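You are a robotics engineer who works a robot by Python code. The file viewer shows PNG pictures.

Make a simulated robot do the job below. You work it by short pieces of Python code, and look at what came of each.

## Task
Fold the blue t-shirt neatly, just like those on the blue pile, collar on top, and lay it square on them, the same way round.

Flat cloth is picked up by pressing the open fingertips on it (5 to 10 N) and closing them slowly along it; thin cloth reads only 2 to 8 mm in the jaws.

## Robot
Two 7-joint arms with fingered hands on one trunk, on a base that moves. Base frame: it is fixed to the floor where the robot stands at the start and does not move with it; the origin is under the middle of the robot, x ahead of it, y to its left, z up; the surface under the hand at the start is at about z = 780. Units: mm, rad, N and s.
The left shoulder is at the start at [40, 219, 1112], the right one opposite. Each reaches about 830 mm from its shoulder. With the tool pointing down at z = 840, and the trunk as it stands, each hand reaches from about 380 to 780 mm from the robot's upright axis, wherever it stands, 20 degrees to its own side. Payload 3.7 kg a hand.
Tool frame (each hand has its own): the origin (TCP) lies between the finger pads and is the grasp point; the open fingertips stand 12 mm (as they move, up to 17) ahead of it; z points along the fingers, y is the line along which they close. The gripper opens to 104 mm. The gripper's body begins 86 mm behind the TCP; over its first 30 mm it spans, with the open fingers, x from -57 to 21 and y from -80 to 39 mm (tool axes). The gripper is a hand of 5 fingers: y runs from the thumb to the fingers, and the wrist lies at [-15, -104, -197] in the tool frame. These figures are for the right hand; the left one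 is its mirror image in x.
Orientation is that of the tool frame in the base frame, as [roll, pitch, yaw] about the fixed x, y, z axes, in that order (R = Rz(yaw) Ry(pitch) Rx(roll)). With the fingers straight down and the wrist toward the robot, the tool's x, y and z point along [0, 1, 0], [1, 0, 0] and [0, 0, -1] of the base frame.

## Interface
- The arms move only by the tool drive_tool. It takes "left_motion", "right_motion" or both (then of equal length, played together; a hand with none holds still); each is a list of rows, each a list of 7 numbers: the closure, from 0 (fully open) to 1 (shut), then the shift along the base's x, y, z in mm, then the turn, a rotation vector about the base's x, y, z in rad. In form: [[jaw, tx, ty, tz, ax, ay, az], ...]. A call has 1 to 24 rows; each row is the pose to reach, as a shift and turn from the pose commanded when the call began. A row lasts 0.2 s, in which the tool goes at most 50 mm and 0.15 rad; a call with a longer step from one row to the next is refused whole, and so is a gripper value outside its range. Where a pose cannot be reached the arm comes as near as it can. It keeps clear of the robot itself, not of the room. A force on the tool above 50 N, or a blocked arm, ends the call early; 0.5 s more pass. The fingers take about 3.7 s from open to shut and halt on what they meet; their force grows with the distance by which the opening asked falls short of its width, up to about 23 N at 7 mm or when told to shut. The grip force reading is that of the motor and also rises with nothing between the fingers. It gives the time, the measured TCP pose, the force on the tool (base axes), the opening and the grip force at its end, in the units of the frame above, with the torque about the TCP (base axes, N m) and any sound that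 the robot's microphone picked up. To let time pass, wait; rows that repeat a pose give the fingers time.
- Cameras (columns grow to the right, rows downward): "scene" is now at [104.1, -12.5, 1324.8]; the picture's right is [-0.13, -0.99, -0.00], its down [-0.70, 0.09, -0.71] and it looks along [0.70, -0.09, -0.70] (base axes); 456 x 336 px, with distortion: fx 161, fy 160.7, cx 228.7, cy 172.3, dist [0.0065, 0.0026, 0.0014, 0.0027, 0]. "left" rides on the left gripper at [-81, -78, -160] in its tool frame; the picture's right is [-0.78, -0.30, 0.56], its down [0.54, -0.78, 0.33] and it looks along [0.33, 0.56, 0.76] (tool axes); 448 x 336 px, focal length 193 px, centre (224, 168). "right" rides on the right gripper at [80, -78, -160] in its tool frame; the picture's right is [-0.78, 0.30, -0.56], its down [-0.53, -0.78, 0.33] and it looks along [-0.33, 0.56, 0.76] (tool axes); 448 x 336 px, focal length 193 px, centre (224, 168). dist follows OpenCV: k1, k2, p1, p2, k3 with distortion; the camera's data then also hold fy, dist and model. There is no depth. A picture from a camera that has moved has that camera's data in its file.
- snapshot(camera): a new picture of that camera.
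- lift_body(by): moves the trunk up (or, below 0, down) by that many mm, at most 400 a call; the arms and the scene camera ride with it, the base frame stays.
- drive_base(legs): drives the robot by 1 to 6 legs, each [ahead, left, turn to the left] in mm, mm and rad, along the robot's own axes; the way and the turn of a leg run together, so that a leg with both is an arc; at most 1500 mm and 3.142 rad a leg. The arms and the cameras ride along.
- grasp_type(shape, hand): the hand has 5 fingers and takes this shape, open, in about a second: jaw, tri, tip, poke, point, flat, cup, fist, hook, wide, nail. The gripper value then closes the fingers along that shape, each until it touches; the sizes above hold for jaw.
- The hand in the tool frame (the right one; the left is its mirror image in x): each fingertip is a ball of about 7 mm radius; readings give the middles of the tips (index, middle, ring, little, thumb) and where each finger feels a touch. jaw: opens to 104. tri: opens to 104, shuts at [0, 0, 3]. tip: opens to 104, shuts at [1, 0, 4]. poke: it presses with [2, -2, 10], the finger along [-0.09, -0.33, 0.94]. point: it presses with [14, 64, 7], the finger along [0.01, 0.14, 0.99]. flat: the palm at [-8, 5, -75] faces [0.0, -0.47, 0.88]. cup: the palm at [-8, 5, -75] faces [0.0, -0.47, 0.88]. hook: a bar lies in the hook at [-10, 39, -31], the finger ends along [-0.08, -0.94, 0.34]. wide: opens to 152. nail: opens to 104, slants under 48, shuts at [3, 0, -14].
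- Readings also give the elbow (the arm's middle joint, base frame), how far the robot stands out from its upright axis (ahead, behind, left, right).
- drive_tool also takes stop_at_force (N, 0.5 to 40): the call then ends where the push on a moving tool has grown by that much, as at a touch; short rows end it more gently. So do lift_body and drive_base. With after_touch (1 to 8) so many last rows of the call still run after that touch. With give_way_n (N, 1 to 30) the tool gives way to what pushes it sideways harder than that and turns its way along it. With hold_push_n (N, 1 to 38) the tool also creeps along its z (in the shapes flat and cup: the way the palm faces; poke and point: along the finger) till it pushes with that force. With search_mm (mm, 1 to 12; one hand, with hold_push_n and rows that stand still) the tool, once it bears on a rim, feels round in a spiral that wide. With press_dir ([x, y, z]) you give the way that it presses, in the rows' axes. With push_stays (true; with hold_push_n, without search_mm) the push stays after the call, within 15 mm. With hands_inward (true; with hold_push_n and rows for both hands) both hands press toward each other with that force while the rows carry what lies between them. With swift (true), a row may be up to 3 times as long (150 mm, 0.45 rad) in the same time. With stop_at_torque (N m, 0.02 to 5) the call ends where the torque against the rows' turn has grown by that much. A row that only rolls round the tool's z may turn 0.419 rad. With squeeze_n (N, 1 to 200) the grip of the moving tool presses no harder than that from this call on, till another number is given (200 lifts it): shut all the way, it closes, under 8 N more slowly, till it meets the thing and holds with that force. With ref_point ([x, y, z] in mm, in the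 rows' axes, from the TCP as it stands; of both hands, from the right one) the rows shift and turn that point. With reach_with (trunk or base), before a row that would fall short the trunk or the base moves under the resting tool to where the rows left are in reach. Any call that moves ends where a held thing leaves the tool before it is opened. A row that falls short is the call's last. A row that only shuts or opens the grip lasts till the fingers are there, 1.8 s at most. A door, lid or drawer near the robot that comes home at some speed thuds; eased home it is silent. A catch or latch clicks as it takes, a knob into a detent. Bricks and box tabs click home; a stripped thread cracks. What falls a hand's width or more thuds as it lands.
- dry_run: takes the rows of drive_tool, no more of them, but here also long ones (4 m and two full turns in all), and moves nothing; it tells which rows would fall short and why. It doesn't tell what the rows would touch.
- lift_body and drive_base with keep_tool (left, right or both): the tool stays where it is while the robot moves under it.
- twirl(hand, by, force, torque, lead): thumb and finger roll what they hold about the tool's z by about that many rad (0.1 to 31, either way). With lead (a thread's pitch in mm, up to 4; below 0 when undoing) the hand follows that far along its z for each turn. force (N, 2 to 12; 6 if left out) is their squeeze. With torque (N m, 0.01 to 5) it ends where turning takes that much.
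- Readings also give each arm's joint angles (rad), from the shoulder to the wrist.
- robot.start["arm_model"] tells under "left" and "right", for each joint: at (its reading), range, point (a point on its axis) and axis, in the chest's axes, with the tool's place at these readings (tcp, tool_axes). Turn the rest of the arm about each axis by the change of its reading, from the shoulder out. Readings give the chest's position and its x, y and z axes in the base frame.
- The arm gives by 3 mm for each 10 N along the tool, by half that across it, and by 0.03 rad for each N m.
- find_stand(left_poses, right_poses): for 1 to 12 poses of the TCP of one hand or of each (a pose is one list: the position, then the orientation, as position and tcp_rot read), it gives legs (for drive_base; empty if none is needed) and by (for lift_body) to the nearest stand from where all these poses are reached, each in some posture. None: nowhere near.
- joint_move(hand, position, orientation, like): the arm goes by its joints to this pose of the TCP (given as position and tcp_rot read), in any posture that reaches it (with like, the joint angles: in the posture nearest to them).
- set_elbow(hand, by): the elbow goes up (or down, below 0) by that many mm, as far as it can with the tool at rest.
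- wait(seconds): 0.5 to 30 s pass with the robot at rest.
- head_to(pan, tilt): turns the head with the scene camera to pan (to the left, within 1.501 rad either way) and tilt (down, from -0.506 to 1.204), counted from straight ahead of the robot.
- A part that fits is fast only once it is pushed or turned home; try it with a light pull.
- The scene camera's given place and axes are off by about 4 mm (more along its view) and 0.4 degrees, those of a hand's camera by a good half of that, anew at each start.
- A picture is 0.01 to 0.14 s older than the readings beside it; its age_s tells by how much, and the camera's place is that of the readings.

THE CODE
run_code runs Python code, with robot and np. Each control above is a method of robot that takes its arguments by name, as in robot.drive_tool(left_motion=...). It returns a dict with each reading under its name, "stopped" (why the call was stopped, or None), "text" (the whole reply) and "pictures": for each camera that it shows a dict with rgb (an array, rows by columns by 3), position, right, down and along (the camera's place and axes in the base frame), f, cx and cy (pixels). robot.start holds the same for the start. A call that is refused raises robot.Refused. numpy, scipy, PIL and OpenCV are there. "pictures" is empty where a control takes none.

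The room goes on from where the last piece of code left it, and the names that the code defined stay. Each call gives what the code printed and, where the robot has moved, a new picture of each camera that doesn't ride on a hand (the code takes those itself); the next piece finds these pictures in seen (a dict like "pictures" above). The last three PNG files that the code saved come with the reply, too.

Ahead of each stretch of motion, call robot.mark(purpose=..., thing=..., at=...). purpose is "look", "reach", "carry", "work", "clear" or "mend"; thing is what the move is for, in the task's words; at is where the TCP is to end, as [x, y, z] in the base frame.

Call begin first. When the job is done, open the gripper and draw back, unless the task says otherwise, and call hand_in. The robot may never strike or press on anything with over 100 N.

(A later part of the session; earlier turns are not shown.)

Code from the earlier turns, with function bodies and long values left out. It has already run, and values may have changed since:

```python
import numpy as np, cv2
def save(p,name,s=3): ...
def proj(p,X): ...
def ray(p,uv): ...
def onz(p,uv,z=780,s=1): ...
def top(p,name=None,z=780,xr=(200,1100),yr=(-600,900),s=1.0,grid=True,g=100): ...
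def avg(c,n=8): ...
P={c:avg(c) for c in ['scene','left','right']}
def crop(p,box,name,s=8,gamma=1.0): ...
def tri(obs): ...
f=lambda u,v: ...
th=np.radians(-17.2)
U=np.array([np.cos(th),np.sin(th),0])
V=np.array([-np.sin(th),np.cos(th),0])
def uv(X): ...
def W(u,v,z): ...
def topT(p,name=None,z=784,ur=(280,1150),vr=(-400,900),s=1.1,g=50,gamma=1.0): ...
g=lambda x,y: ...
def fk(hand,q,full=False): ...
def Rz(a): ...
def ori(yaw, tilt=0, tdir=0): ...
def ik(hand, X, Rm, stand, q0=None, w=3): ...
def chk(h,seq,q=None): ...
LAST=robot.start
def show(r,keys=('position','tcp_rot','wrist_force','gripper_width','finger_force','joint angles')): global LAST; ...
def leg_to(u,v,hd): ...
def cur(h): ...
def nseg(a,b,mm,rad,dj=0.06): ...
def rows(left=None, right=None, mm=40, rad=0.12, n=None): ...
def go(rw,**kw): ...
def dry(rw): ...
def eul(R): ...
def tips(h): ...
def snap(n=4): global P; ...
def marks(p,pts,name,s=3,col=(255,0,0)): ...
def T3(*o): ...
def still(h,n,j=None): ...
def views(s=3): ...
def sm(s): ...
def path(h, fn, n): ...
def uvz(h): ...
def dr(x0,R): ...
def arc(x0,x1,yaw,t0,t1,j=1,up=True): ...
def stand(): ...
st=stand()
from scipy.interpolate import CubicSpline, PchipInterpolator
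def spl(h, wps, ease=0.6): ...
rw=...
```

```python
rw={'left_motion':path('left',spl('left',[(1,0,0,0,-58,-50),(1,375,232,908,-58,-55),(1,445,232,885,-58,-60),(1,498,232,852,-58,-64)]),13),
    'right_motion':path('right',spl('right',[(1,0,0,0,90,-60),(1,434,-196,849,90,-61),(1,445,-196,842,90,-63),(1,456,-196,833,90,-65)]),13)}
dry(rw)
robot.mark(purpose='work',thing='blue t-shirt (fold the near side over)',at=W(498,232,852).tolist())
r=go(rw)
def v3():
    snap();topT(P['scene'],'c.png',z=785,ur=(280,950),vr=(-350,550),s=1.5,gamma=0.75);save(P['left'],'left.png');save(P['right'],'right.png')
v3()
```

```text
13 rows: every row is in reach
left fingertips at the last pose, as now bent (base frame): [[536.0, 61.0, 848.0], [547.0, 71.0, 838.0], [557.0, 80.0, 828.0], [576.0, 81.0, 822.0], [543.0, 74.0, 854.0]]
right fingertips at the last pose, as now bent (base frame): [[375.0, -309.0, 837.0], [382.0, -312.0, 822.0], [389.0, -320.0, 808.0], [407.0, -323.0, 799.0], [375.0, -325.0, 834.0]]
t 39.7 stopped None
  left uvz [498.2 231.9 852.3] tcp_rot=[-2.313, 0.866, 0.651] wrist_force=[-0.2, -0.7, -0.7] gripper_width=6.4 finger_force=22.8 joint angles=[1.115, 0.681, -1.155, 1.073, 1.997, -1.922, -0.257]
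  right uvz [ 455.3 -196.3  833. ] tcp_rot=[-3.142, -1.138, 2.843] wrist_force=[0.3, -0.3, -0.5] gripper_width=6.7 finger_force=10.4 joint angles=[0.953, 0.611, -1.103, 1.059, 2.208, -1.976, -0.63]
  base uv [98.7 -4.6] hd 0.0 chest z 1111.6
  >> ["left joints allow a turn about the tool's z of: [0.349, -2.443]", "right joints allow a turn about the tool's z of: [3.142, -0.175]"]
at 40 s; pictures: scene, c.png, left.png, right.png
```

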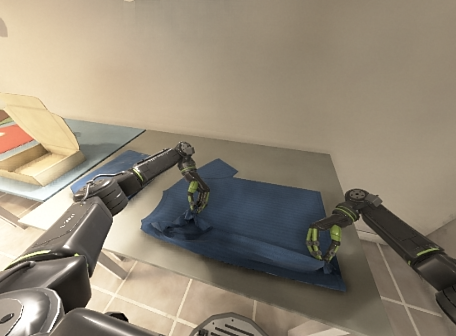

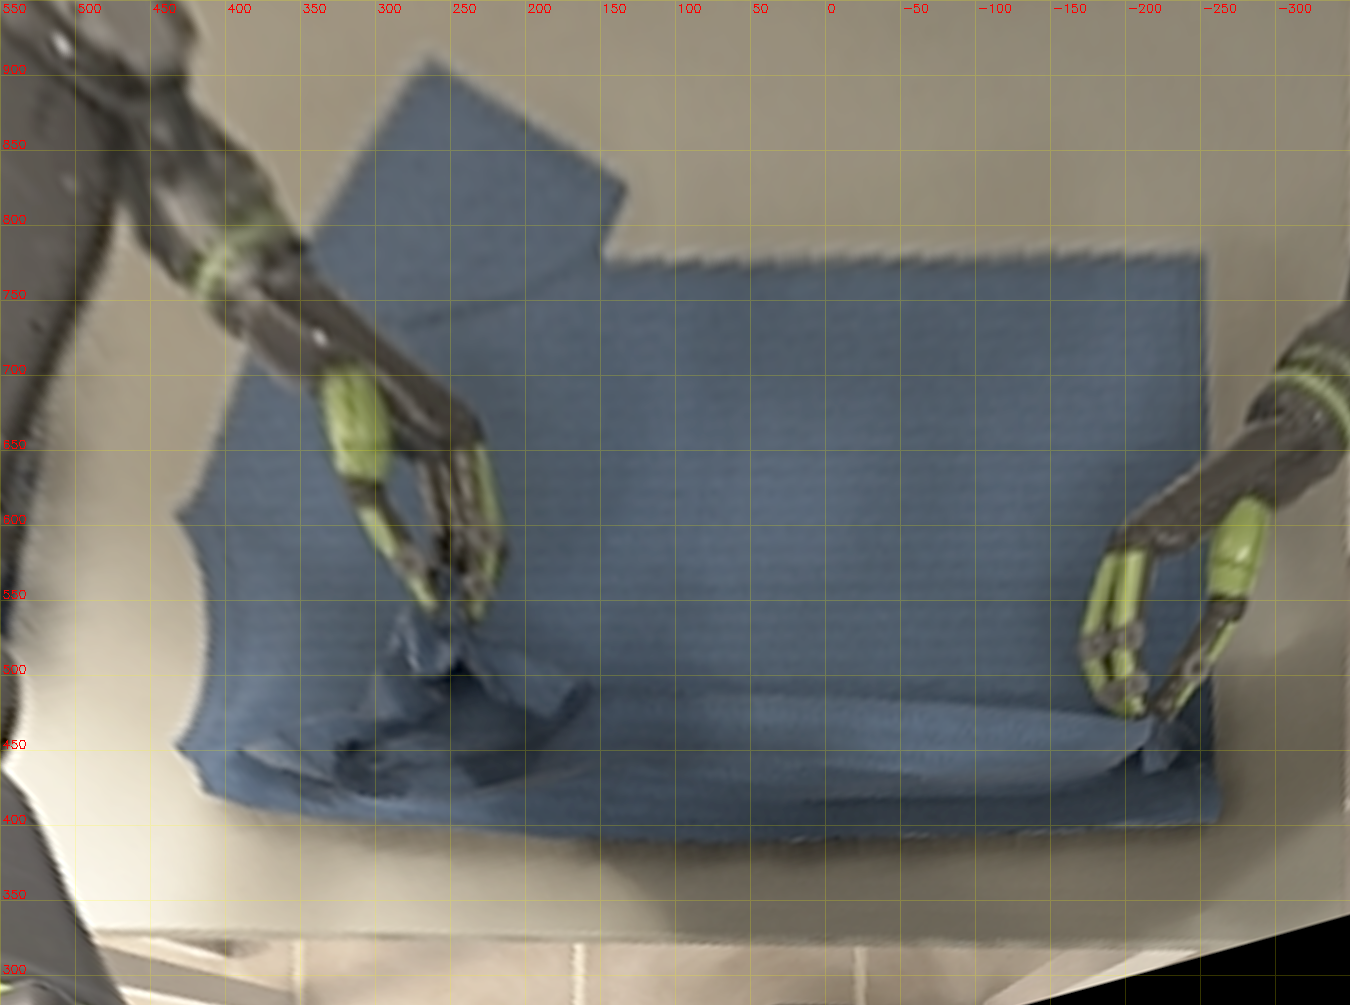

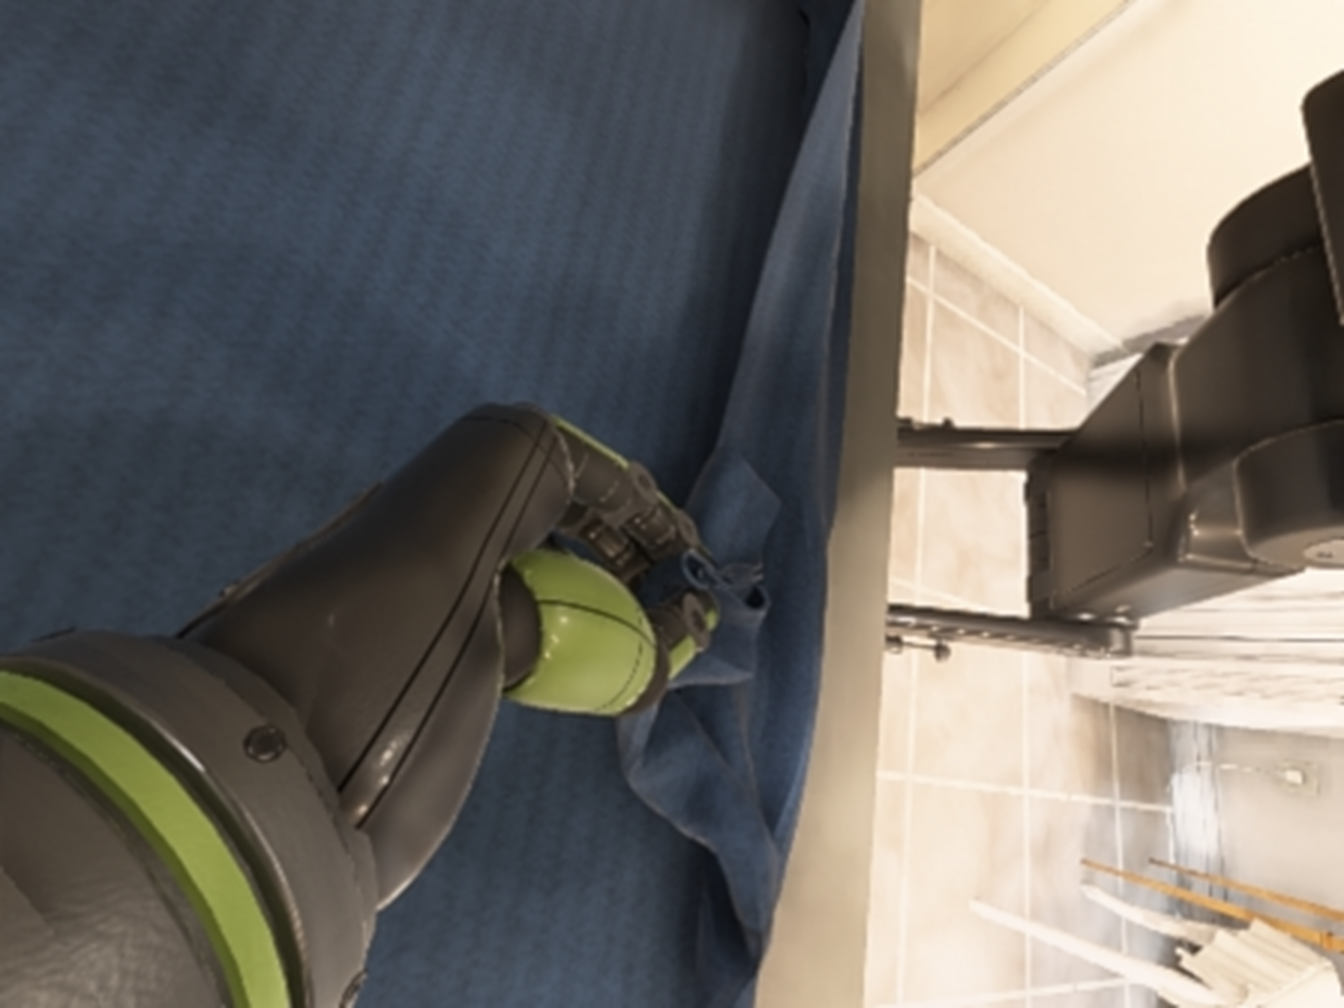

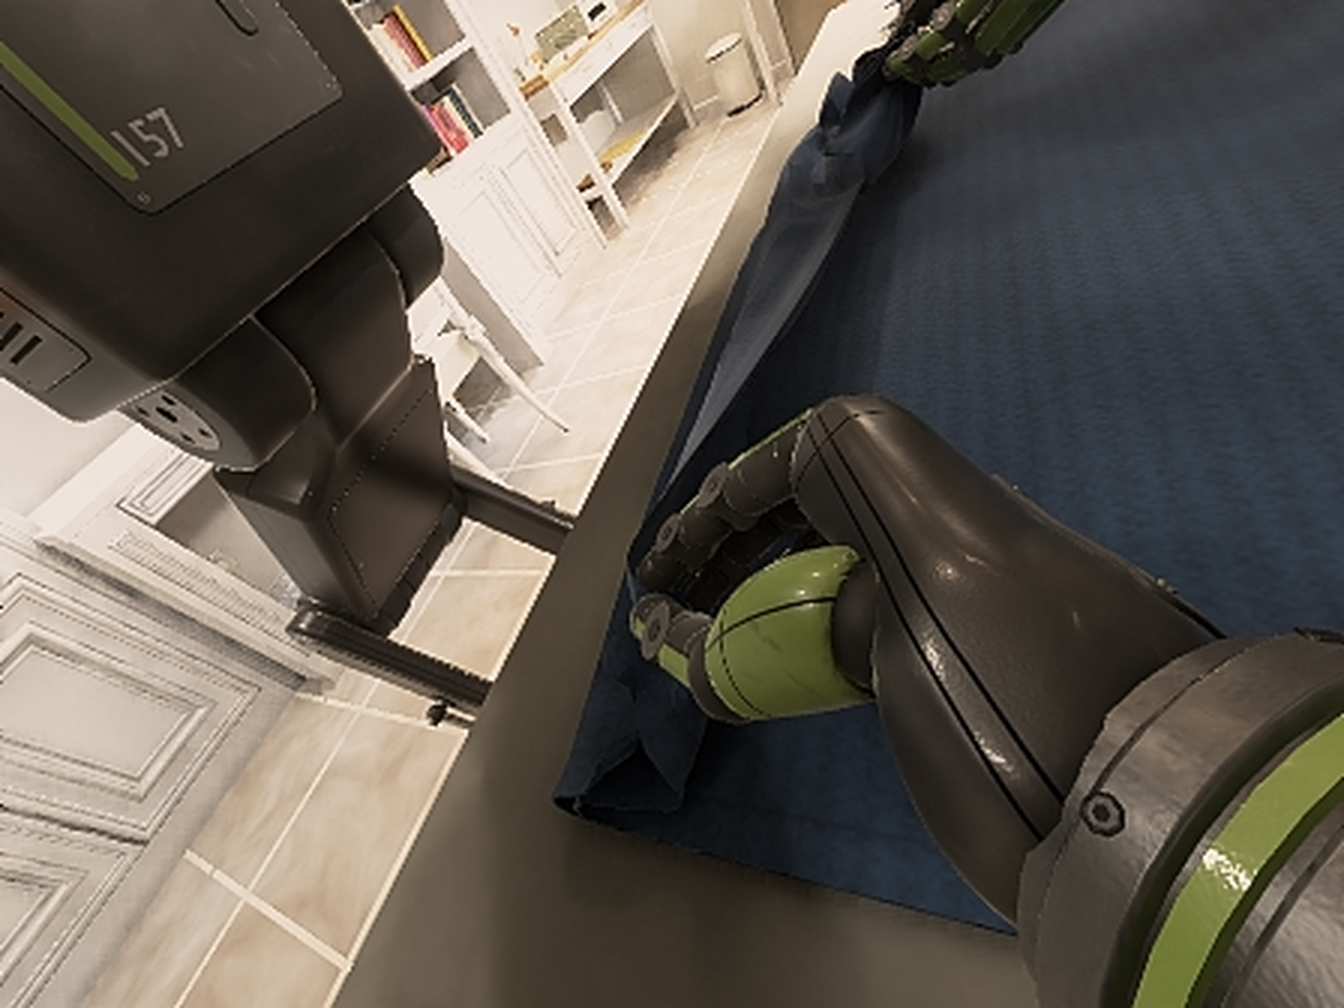

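```python
crop(P['left'],(170,130,310,336),'a.png',5,0.55)
crop(avg('scene',8),(130,180,240,260),'b.png',11,0.55)
crop(P['right'],(230,0,350,110),'c.png',8,0.5)
```

```text
at 40 s; pictures: a.png, b.png, c.png
```

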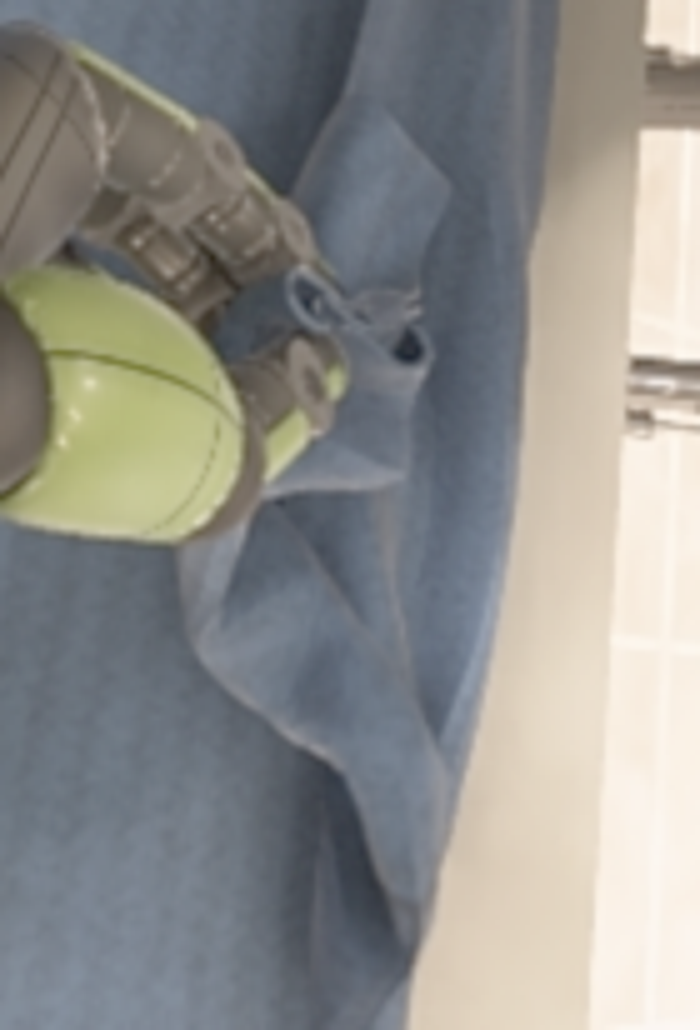

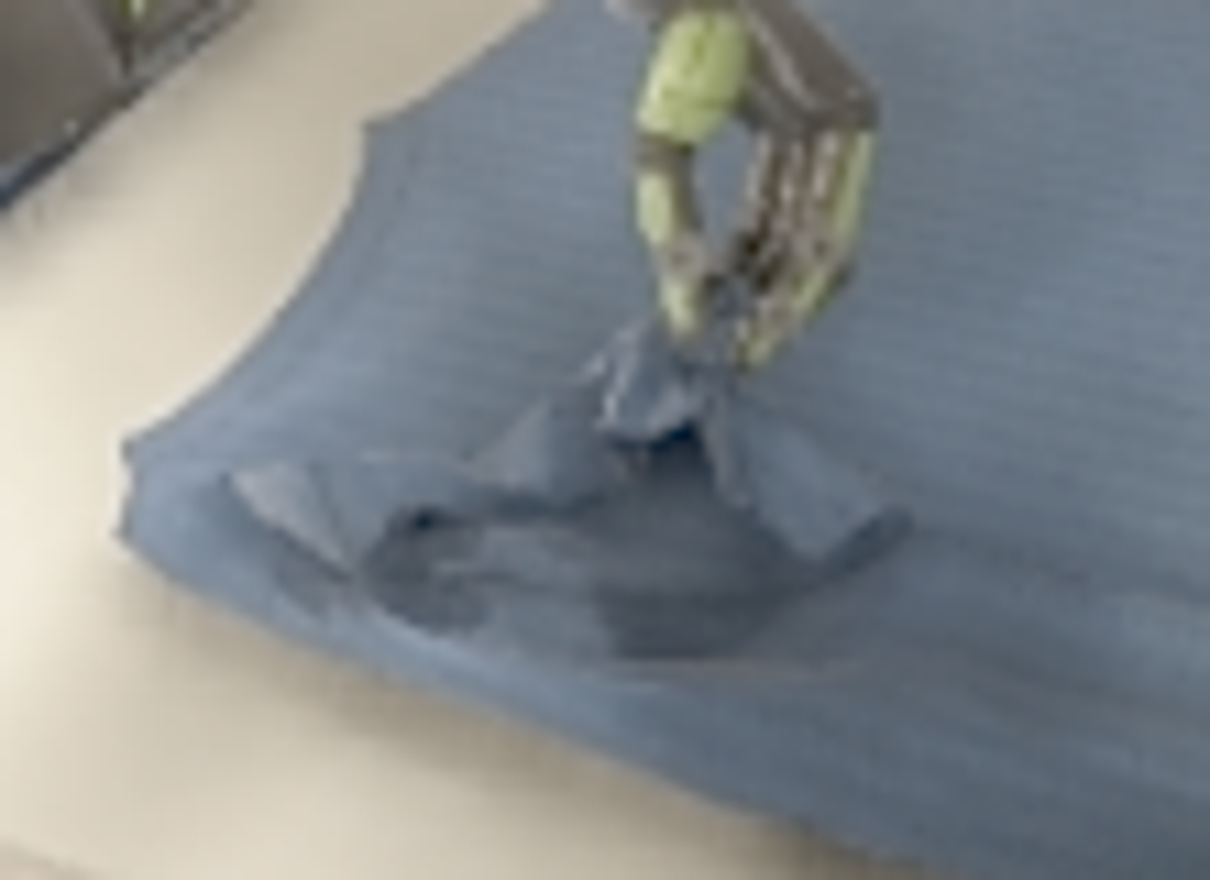

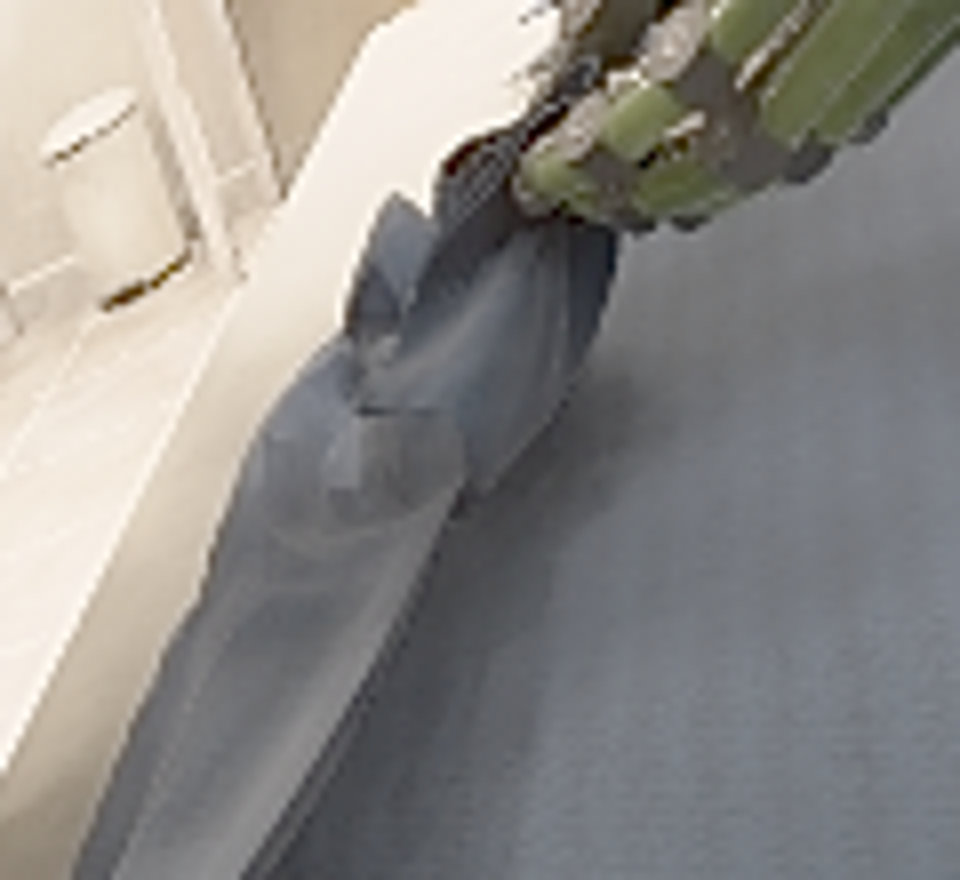

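```python
rw={'left_motion':path('left',spl('left',[(1,0,0,0,-58,-64),(1,527,210,848,-58,-65)]),5),
    'right_motion':path('right',spl('right',[(1,0,0,0,90,-65),(1,463,-203,830,90,-65)]),5)}
dry(rw)
robot.mark(purpose='work',thing='blue t-shirt (fold the near side over)',at=W(527,210,848).tolist())
r=go(rw)
v3()
```

```text
5 rows: every row is in reach
left fingertips at the last pose, as now bent (base frame): [[557.0, 31.0, 843.0], [568.0, 42.0, 834.0], [578.0, 51.0, 824.0], [596.0, 52.0, 817.0], [564.0, 45.0, 850.0]]
right fingertips at the last pose, as now bent (base frame): [[380.0, -318.0, 834.0], [388.0, -321.0, 819.0], [394.0, -328.0, 805.0], [412.0, -333.0, 797.0], [380.0, -333.0, 831.0]]
t 41.9 stopped None
  left uvz [527.2 210.2 848.4] tcp_rot=[-2.298, 0.878, 0.676] wrist_force=[0.0, 0.2, -0.3] gripper_width=6.4 finger_force=23.0 joint angles=[1.161, 0.543, -1.169, 0.86, 1.963, -1.948, -0.309]
  right uvz [ 463.9 -203.5  830.3] tcp_rot=[3.133, -1.131, 2.851] wrist_force=[0.5, 0.0, -0.6] gripper_width=6.7 finger_force=10.5 joint angles=[1.011, 0.607, -1.203, 0.988, 2.25, -1.972, -0.702]
  base uv [98.7 -4.6] hd 0.0 chest z 1112.3
  >> ["left joints allow a turn about the tool's z of: [0.175, -2.269]", "right joints allow a turn about the tool's z of: [2.967, -0.175]"]
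at 42 s; pictures: scene, c.png, left.png, right.png
```

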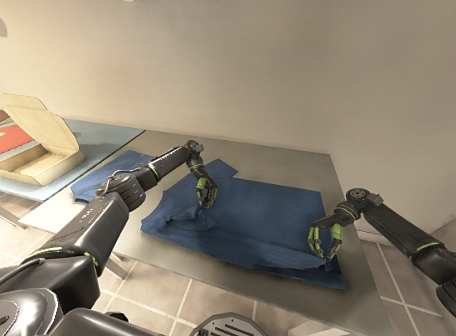

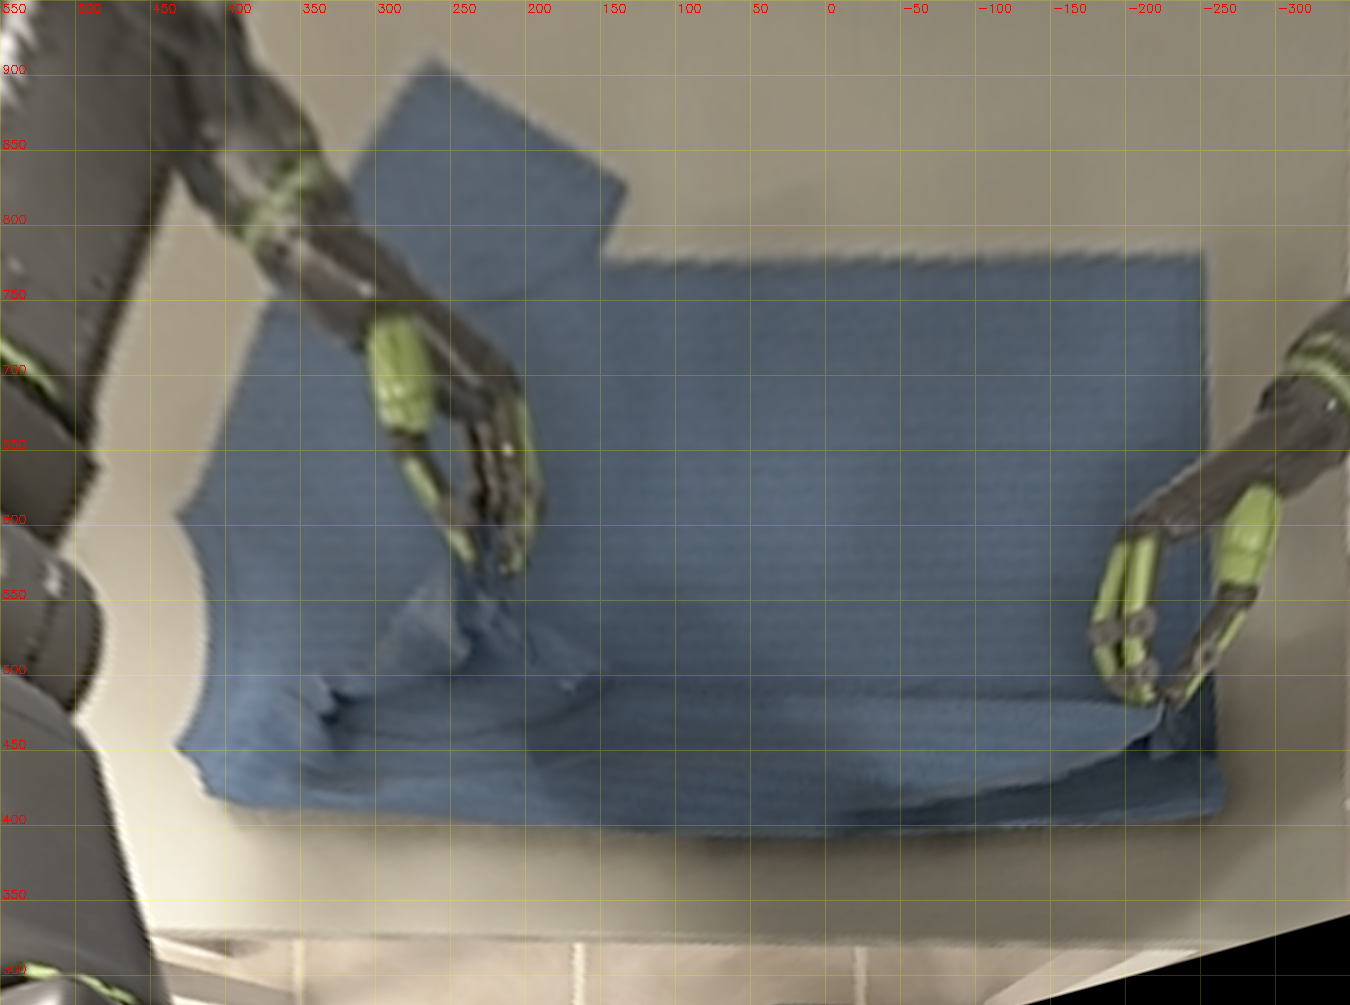

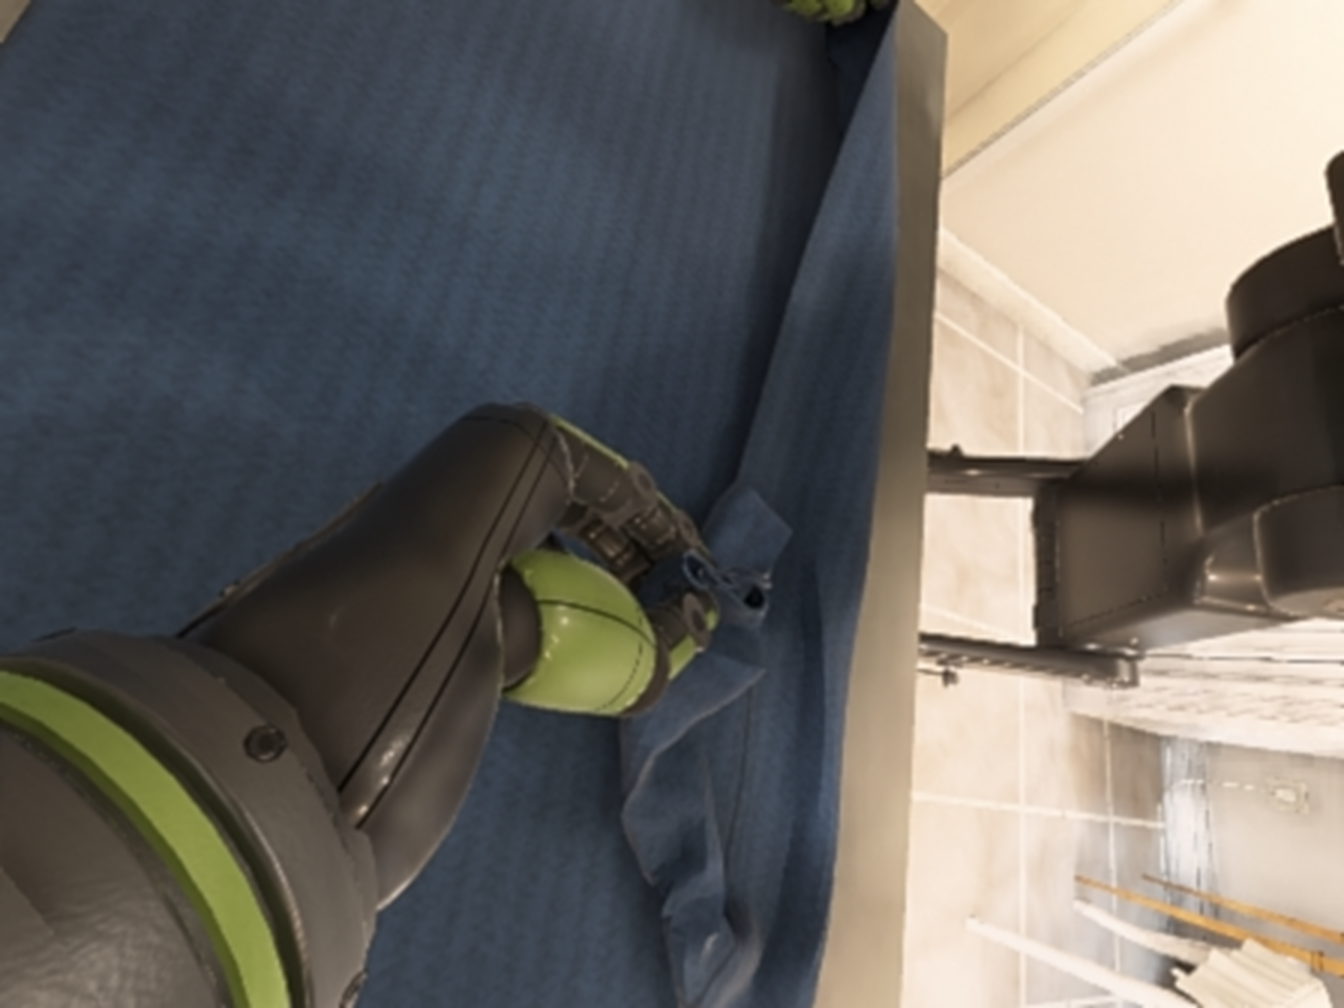

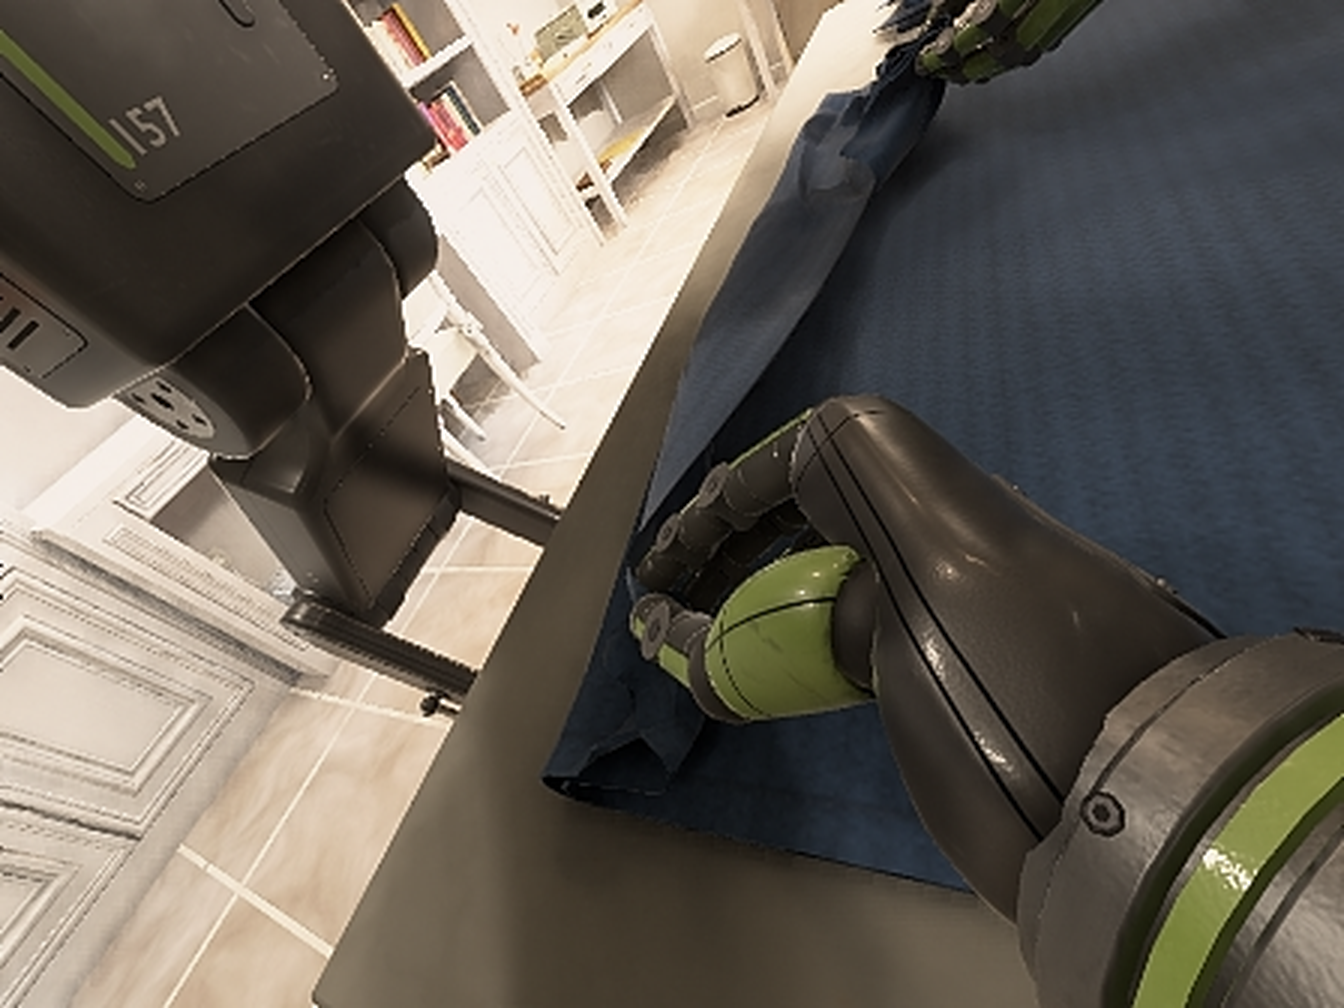

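```python
rw={'left_motion':path('left',spl('left',[(1,0,0,0,-58,-65),(0.8,528,210,848,-58,-65),(0.62,532,211,847,-58,-63),(0.5,560,214,842,-58,-52),(0.42,600,218,845,-58,-35),(0.42,625,220,880,-58,-20)],ease=0.2),17),
    'right_motion':path('right',spl('right',[(1,0,0,0,90,-65),(0.8,464,-206,830,90,-65),(0.62,467,-211,830,90,-63),(0.5,492,-215,828,90,-52),(0.42,530,-217,835,90,-35),(0.42,560,-217,875,90,-20)],ease=0.2),17)}
dry(rw)
robot.mark(purpose='clear',thing='blue t-shirt (let the near flap go)',at=W(625,220,880).tolist())
r=go(rw)
v3()
```

```text
17 rows: every row is in reach
left fingertips at the last pose, as now bent (base frame): [[658.0, 10.0, 874.0], [673.0, 19.0, 872.0], [687.0, 27.0, 870.0], [706.0, 28.0, 877.0], [660.0, 25.0, 880.0]]
right fingertips at the last pose, as now bent (base frame): [[467.0, -359.0, 873.0], [482.0, -365.0, 868.0], [496.0, -374.0, 865.0], [514.0, -378.0, 872.0], [467.0, -375.0, 875.0]]
t 47.3 stopped None
  left uvz [624.6 220.3 880.2] tcp_rot=[-2.948, 0.298, 0.292] wrist_force=[0.5, -0.1, -0.1] gripper_width=60.3 finger_force=0.1 joint angles=[1.244, 0.726, -1.082, 1.225, 1.724, -1.485, -0.483]
  right uvz [ 559.3 -216.6  874.8] tcp_rot=[-3.136, -0.349, 2.845] wrist_force=[-0.1, -0.5, -0.3] gripper_width=58.9 finger_force=0.1 joint angles=[1.187, 0.763, -1.091, 1.288, 1.967, -1.649, -0.942]
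  base uv [98.7 -4.6] hd 0.0 chest z 1111.5
  >> ["left joints allow a turn about the tool's z of: [0.873, -2.967]", "right joints allow a turn about the tool's z of: [4.014, -0.873]"]
at 47 s; pictures: scene, c.png, left.png, right.png
```

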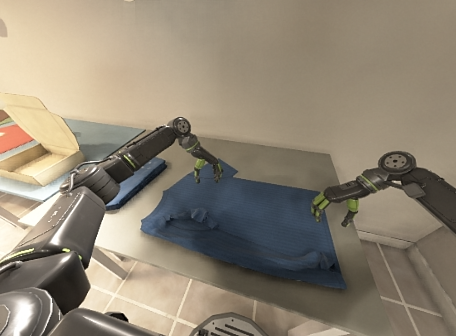

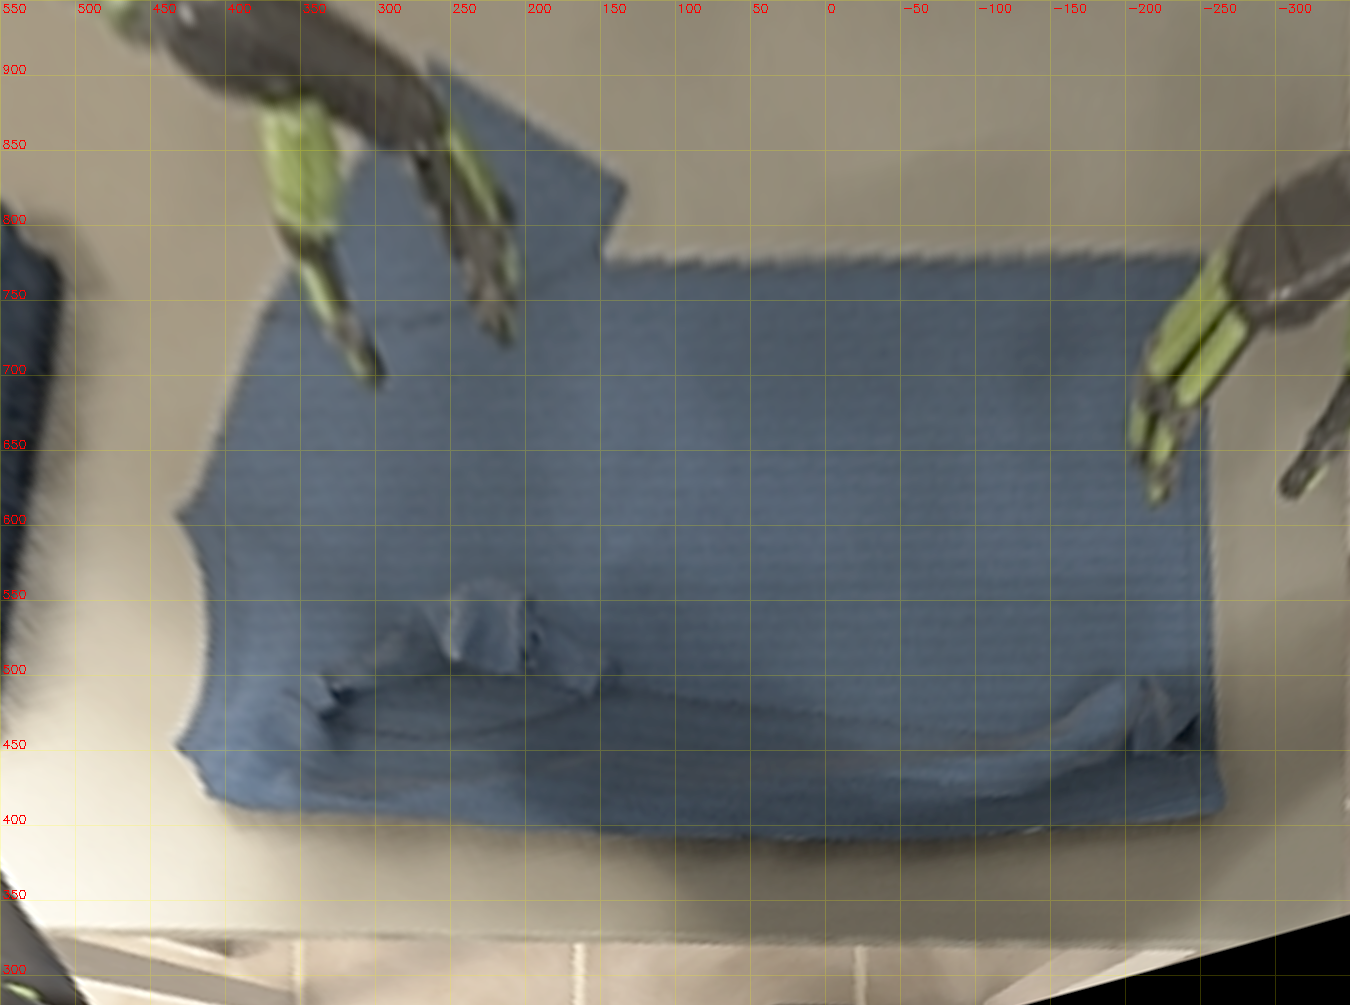

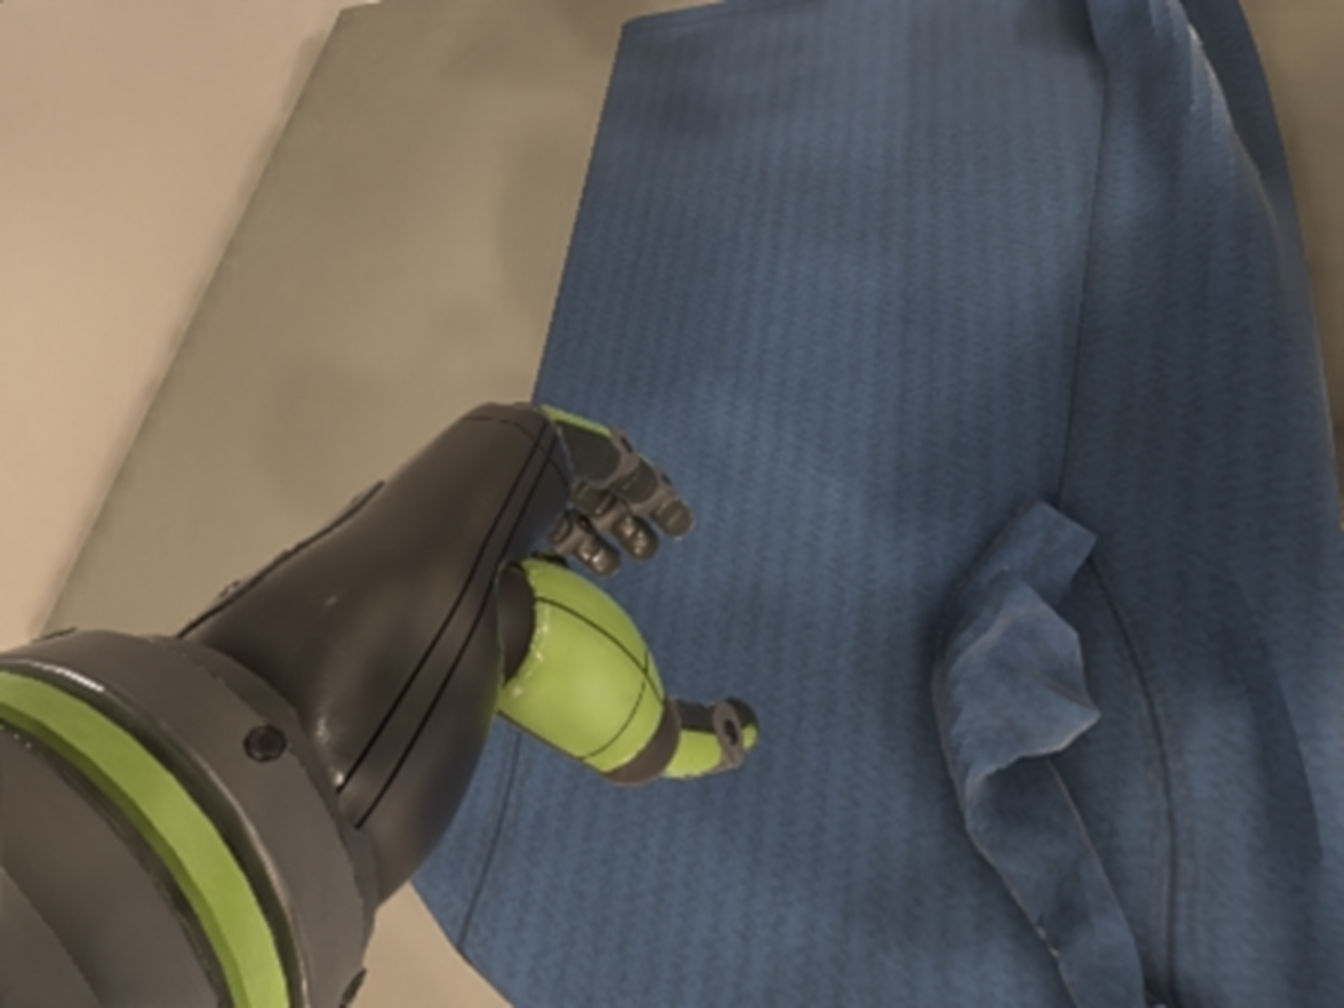

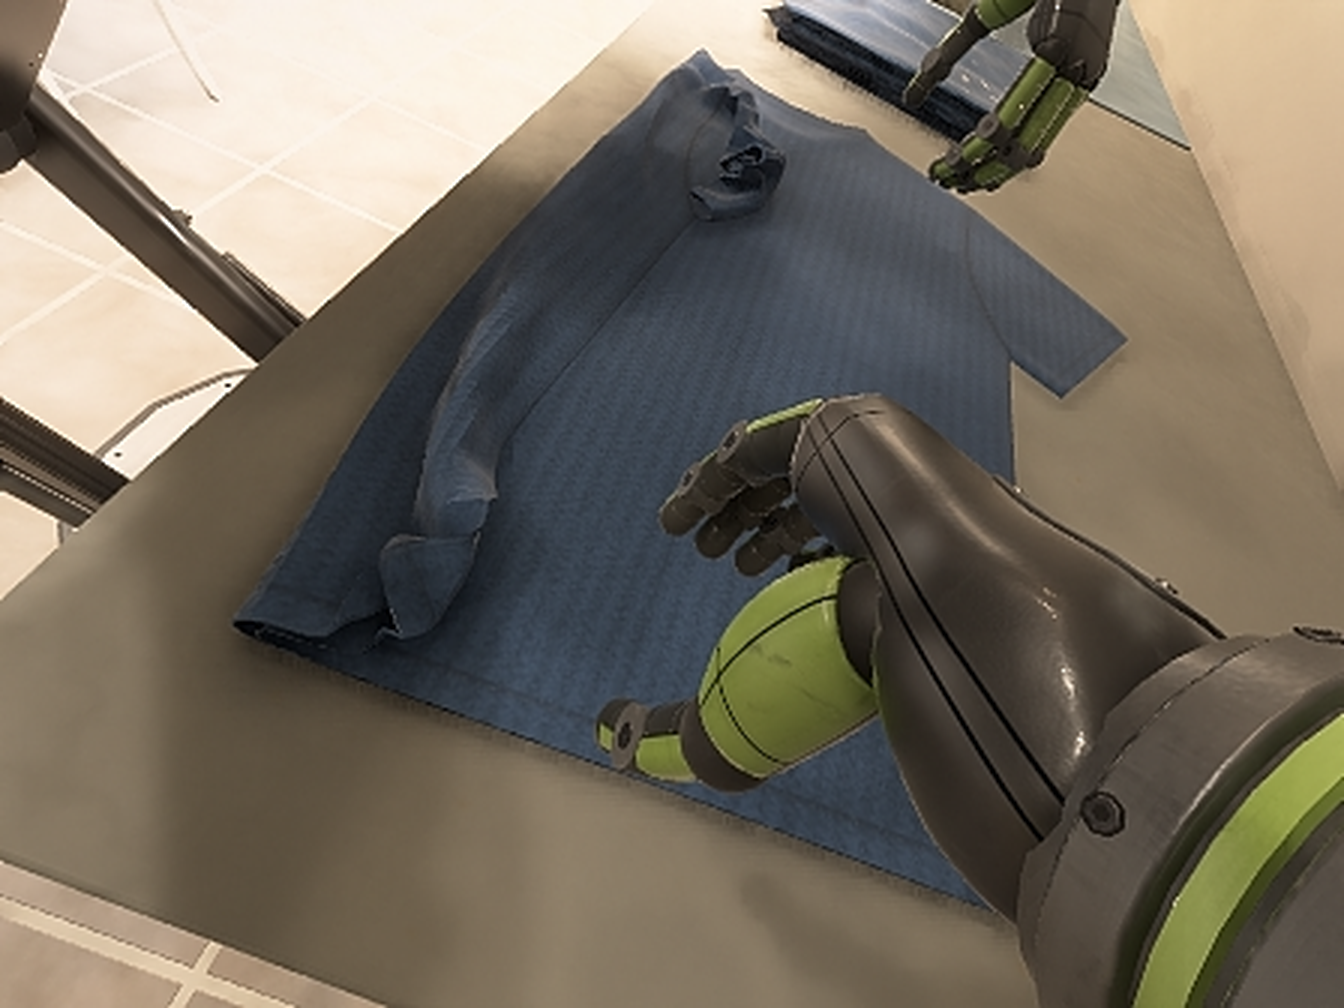

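```python
S3=avg('scene',10);L3=avg('left',6);R3=avg('right',6)
crop(L3,(290,140,448,336),'a.png',5,0.55)
crop(R3,(70,90,200,230),'b.png',7,0.5)
crop(R3,(200,10,300,100),'c.png',9,0.5)
def T2(p,uvp): # top-view point (u,v at z=785) -> pixel of p
    return proj(p,W(uvp[0],uvp[1],785))
print('sleeve tip',uv(tri([(L3,f(1100,715)),(S3,T2(S3,(510,245)))])[0]))
print('sleeve low corner',uv(tri([(L3,f(1097,536)),(R3,f(690,193))])[0]))
print('curl far', [uv(onz(L3,(937,670),z,3)) for z in (790,800,810)], [uv(onz(R3,(786,160),z,3)) for z in (790,800,810)])
print('armpit', uv(onz(L3,(1058,503),785,3)))
print('hem corner curl',uv(tri([(R3,f(385,540)),(S3,T2(S3,(452,-205)))])[0]), uv(tri([(R3,f(480,535)),(S3,T2(S3,(497,-212)))])[0]))
print('hem fold', uv(onz(R3,(232,625),785,3)), 'hem flap', uv(onz(R3,(370,650),785,3)),uv(onz(R3,(420,635),788,3)))
```

```text
sleeve tip [486.8 228.5 826. ]
sleeve low corner [476.  155.  797.1]
curl far [array([532.8, 218.6, 790. ]), array([534.4, 219.5, 800. ]), array([536. , 220.4, 810. ])] [array([537.3, 282.7, 790. ]), array([537.4, 260.8, 800. ]), array([537.4, 238.8, 810. ])]
armpit [483.5 136.7 785. ]
hem corner curl [ 443.6 -200.9  799.6] [ 479.9 -194.8  821.2]
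hem fold [ 405.4 -255.3  785. ] hem flap [ 458.3 -244.4  785. ] [ 473.8 -231.8  788. ]
at 47 s; pictures: a.png, b.png, c.png
```

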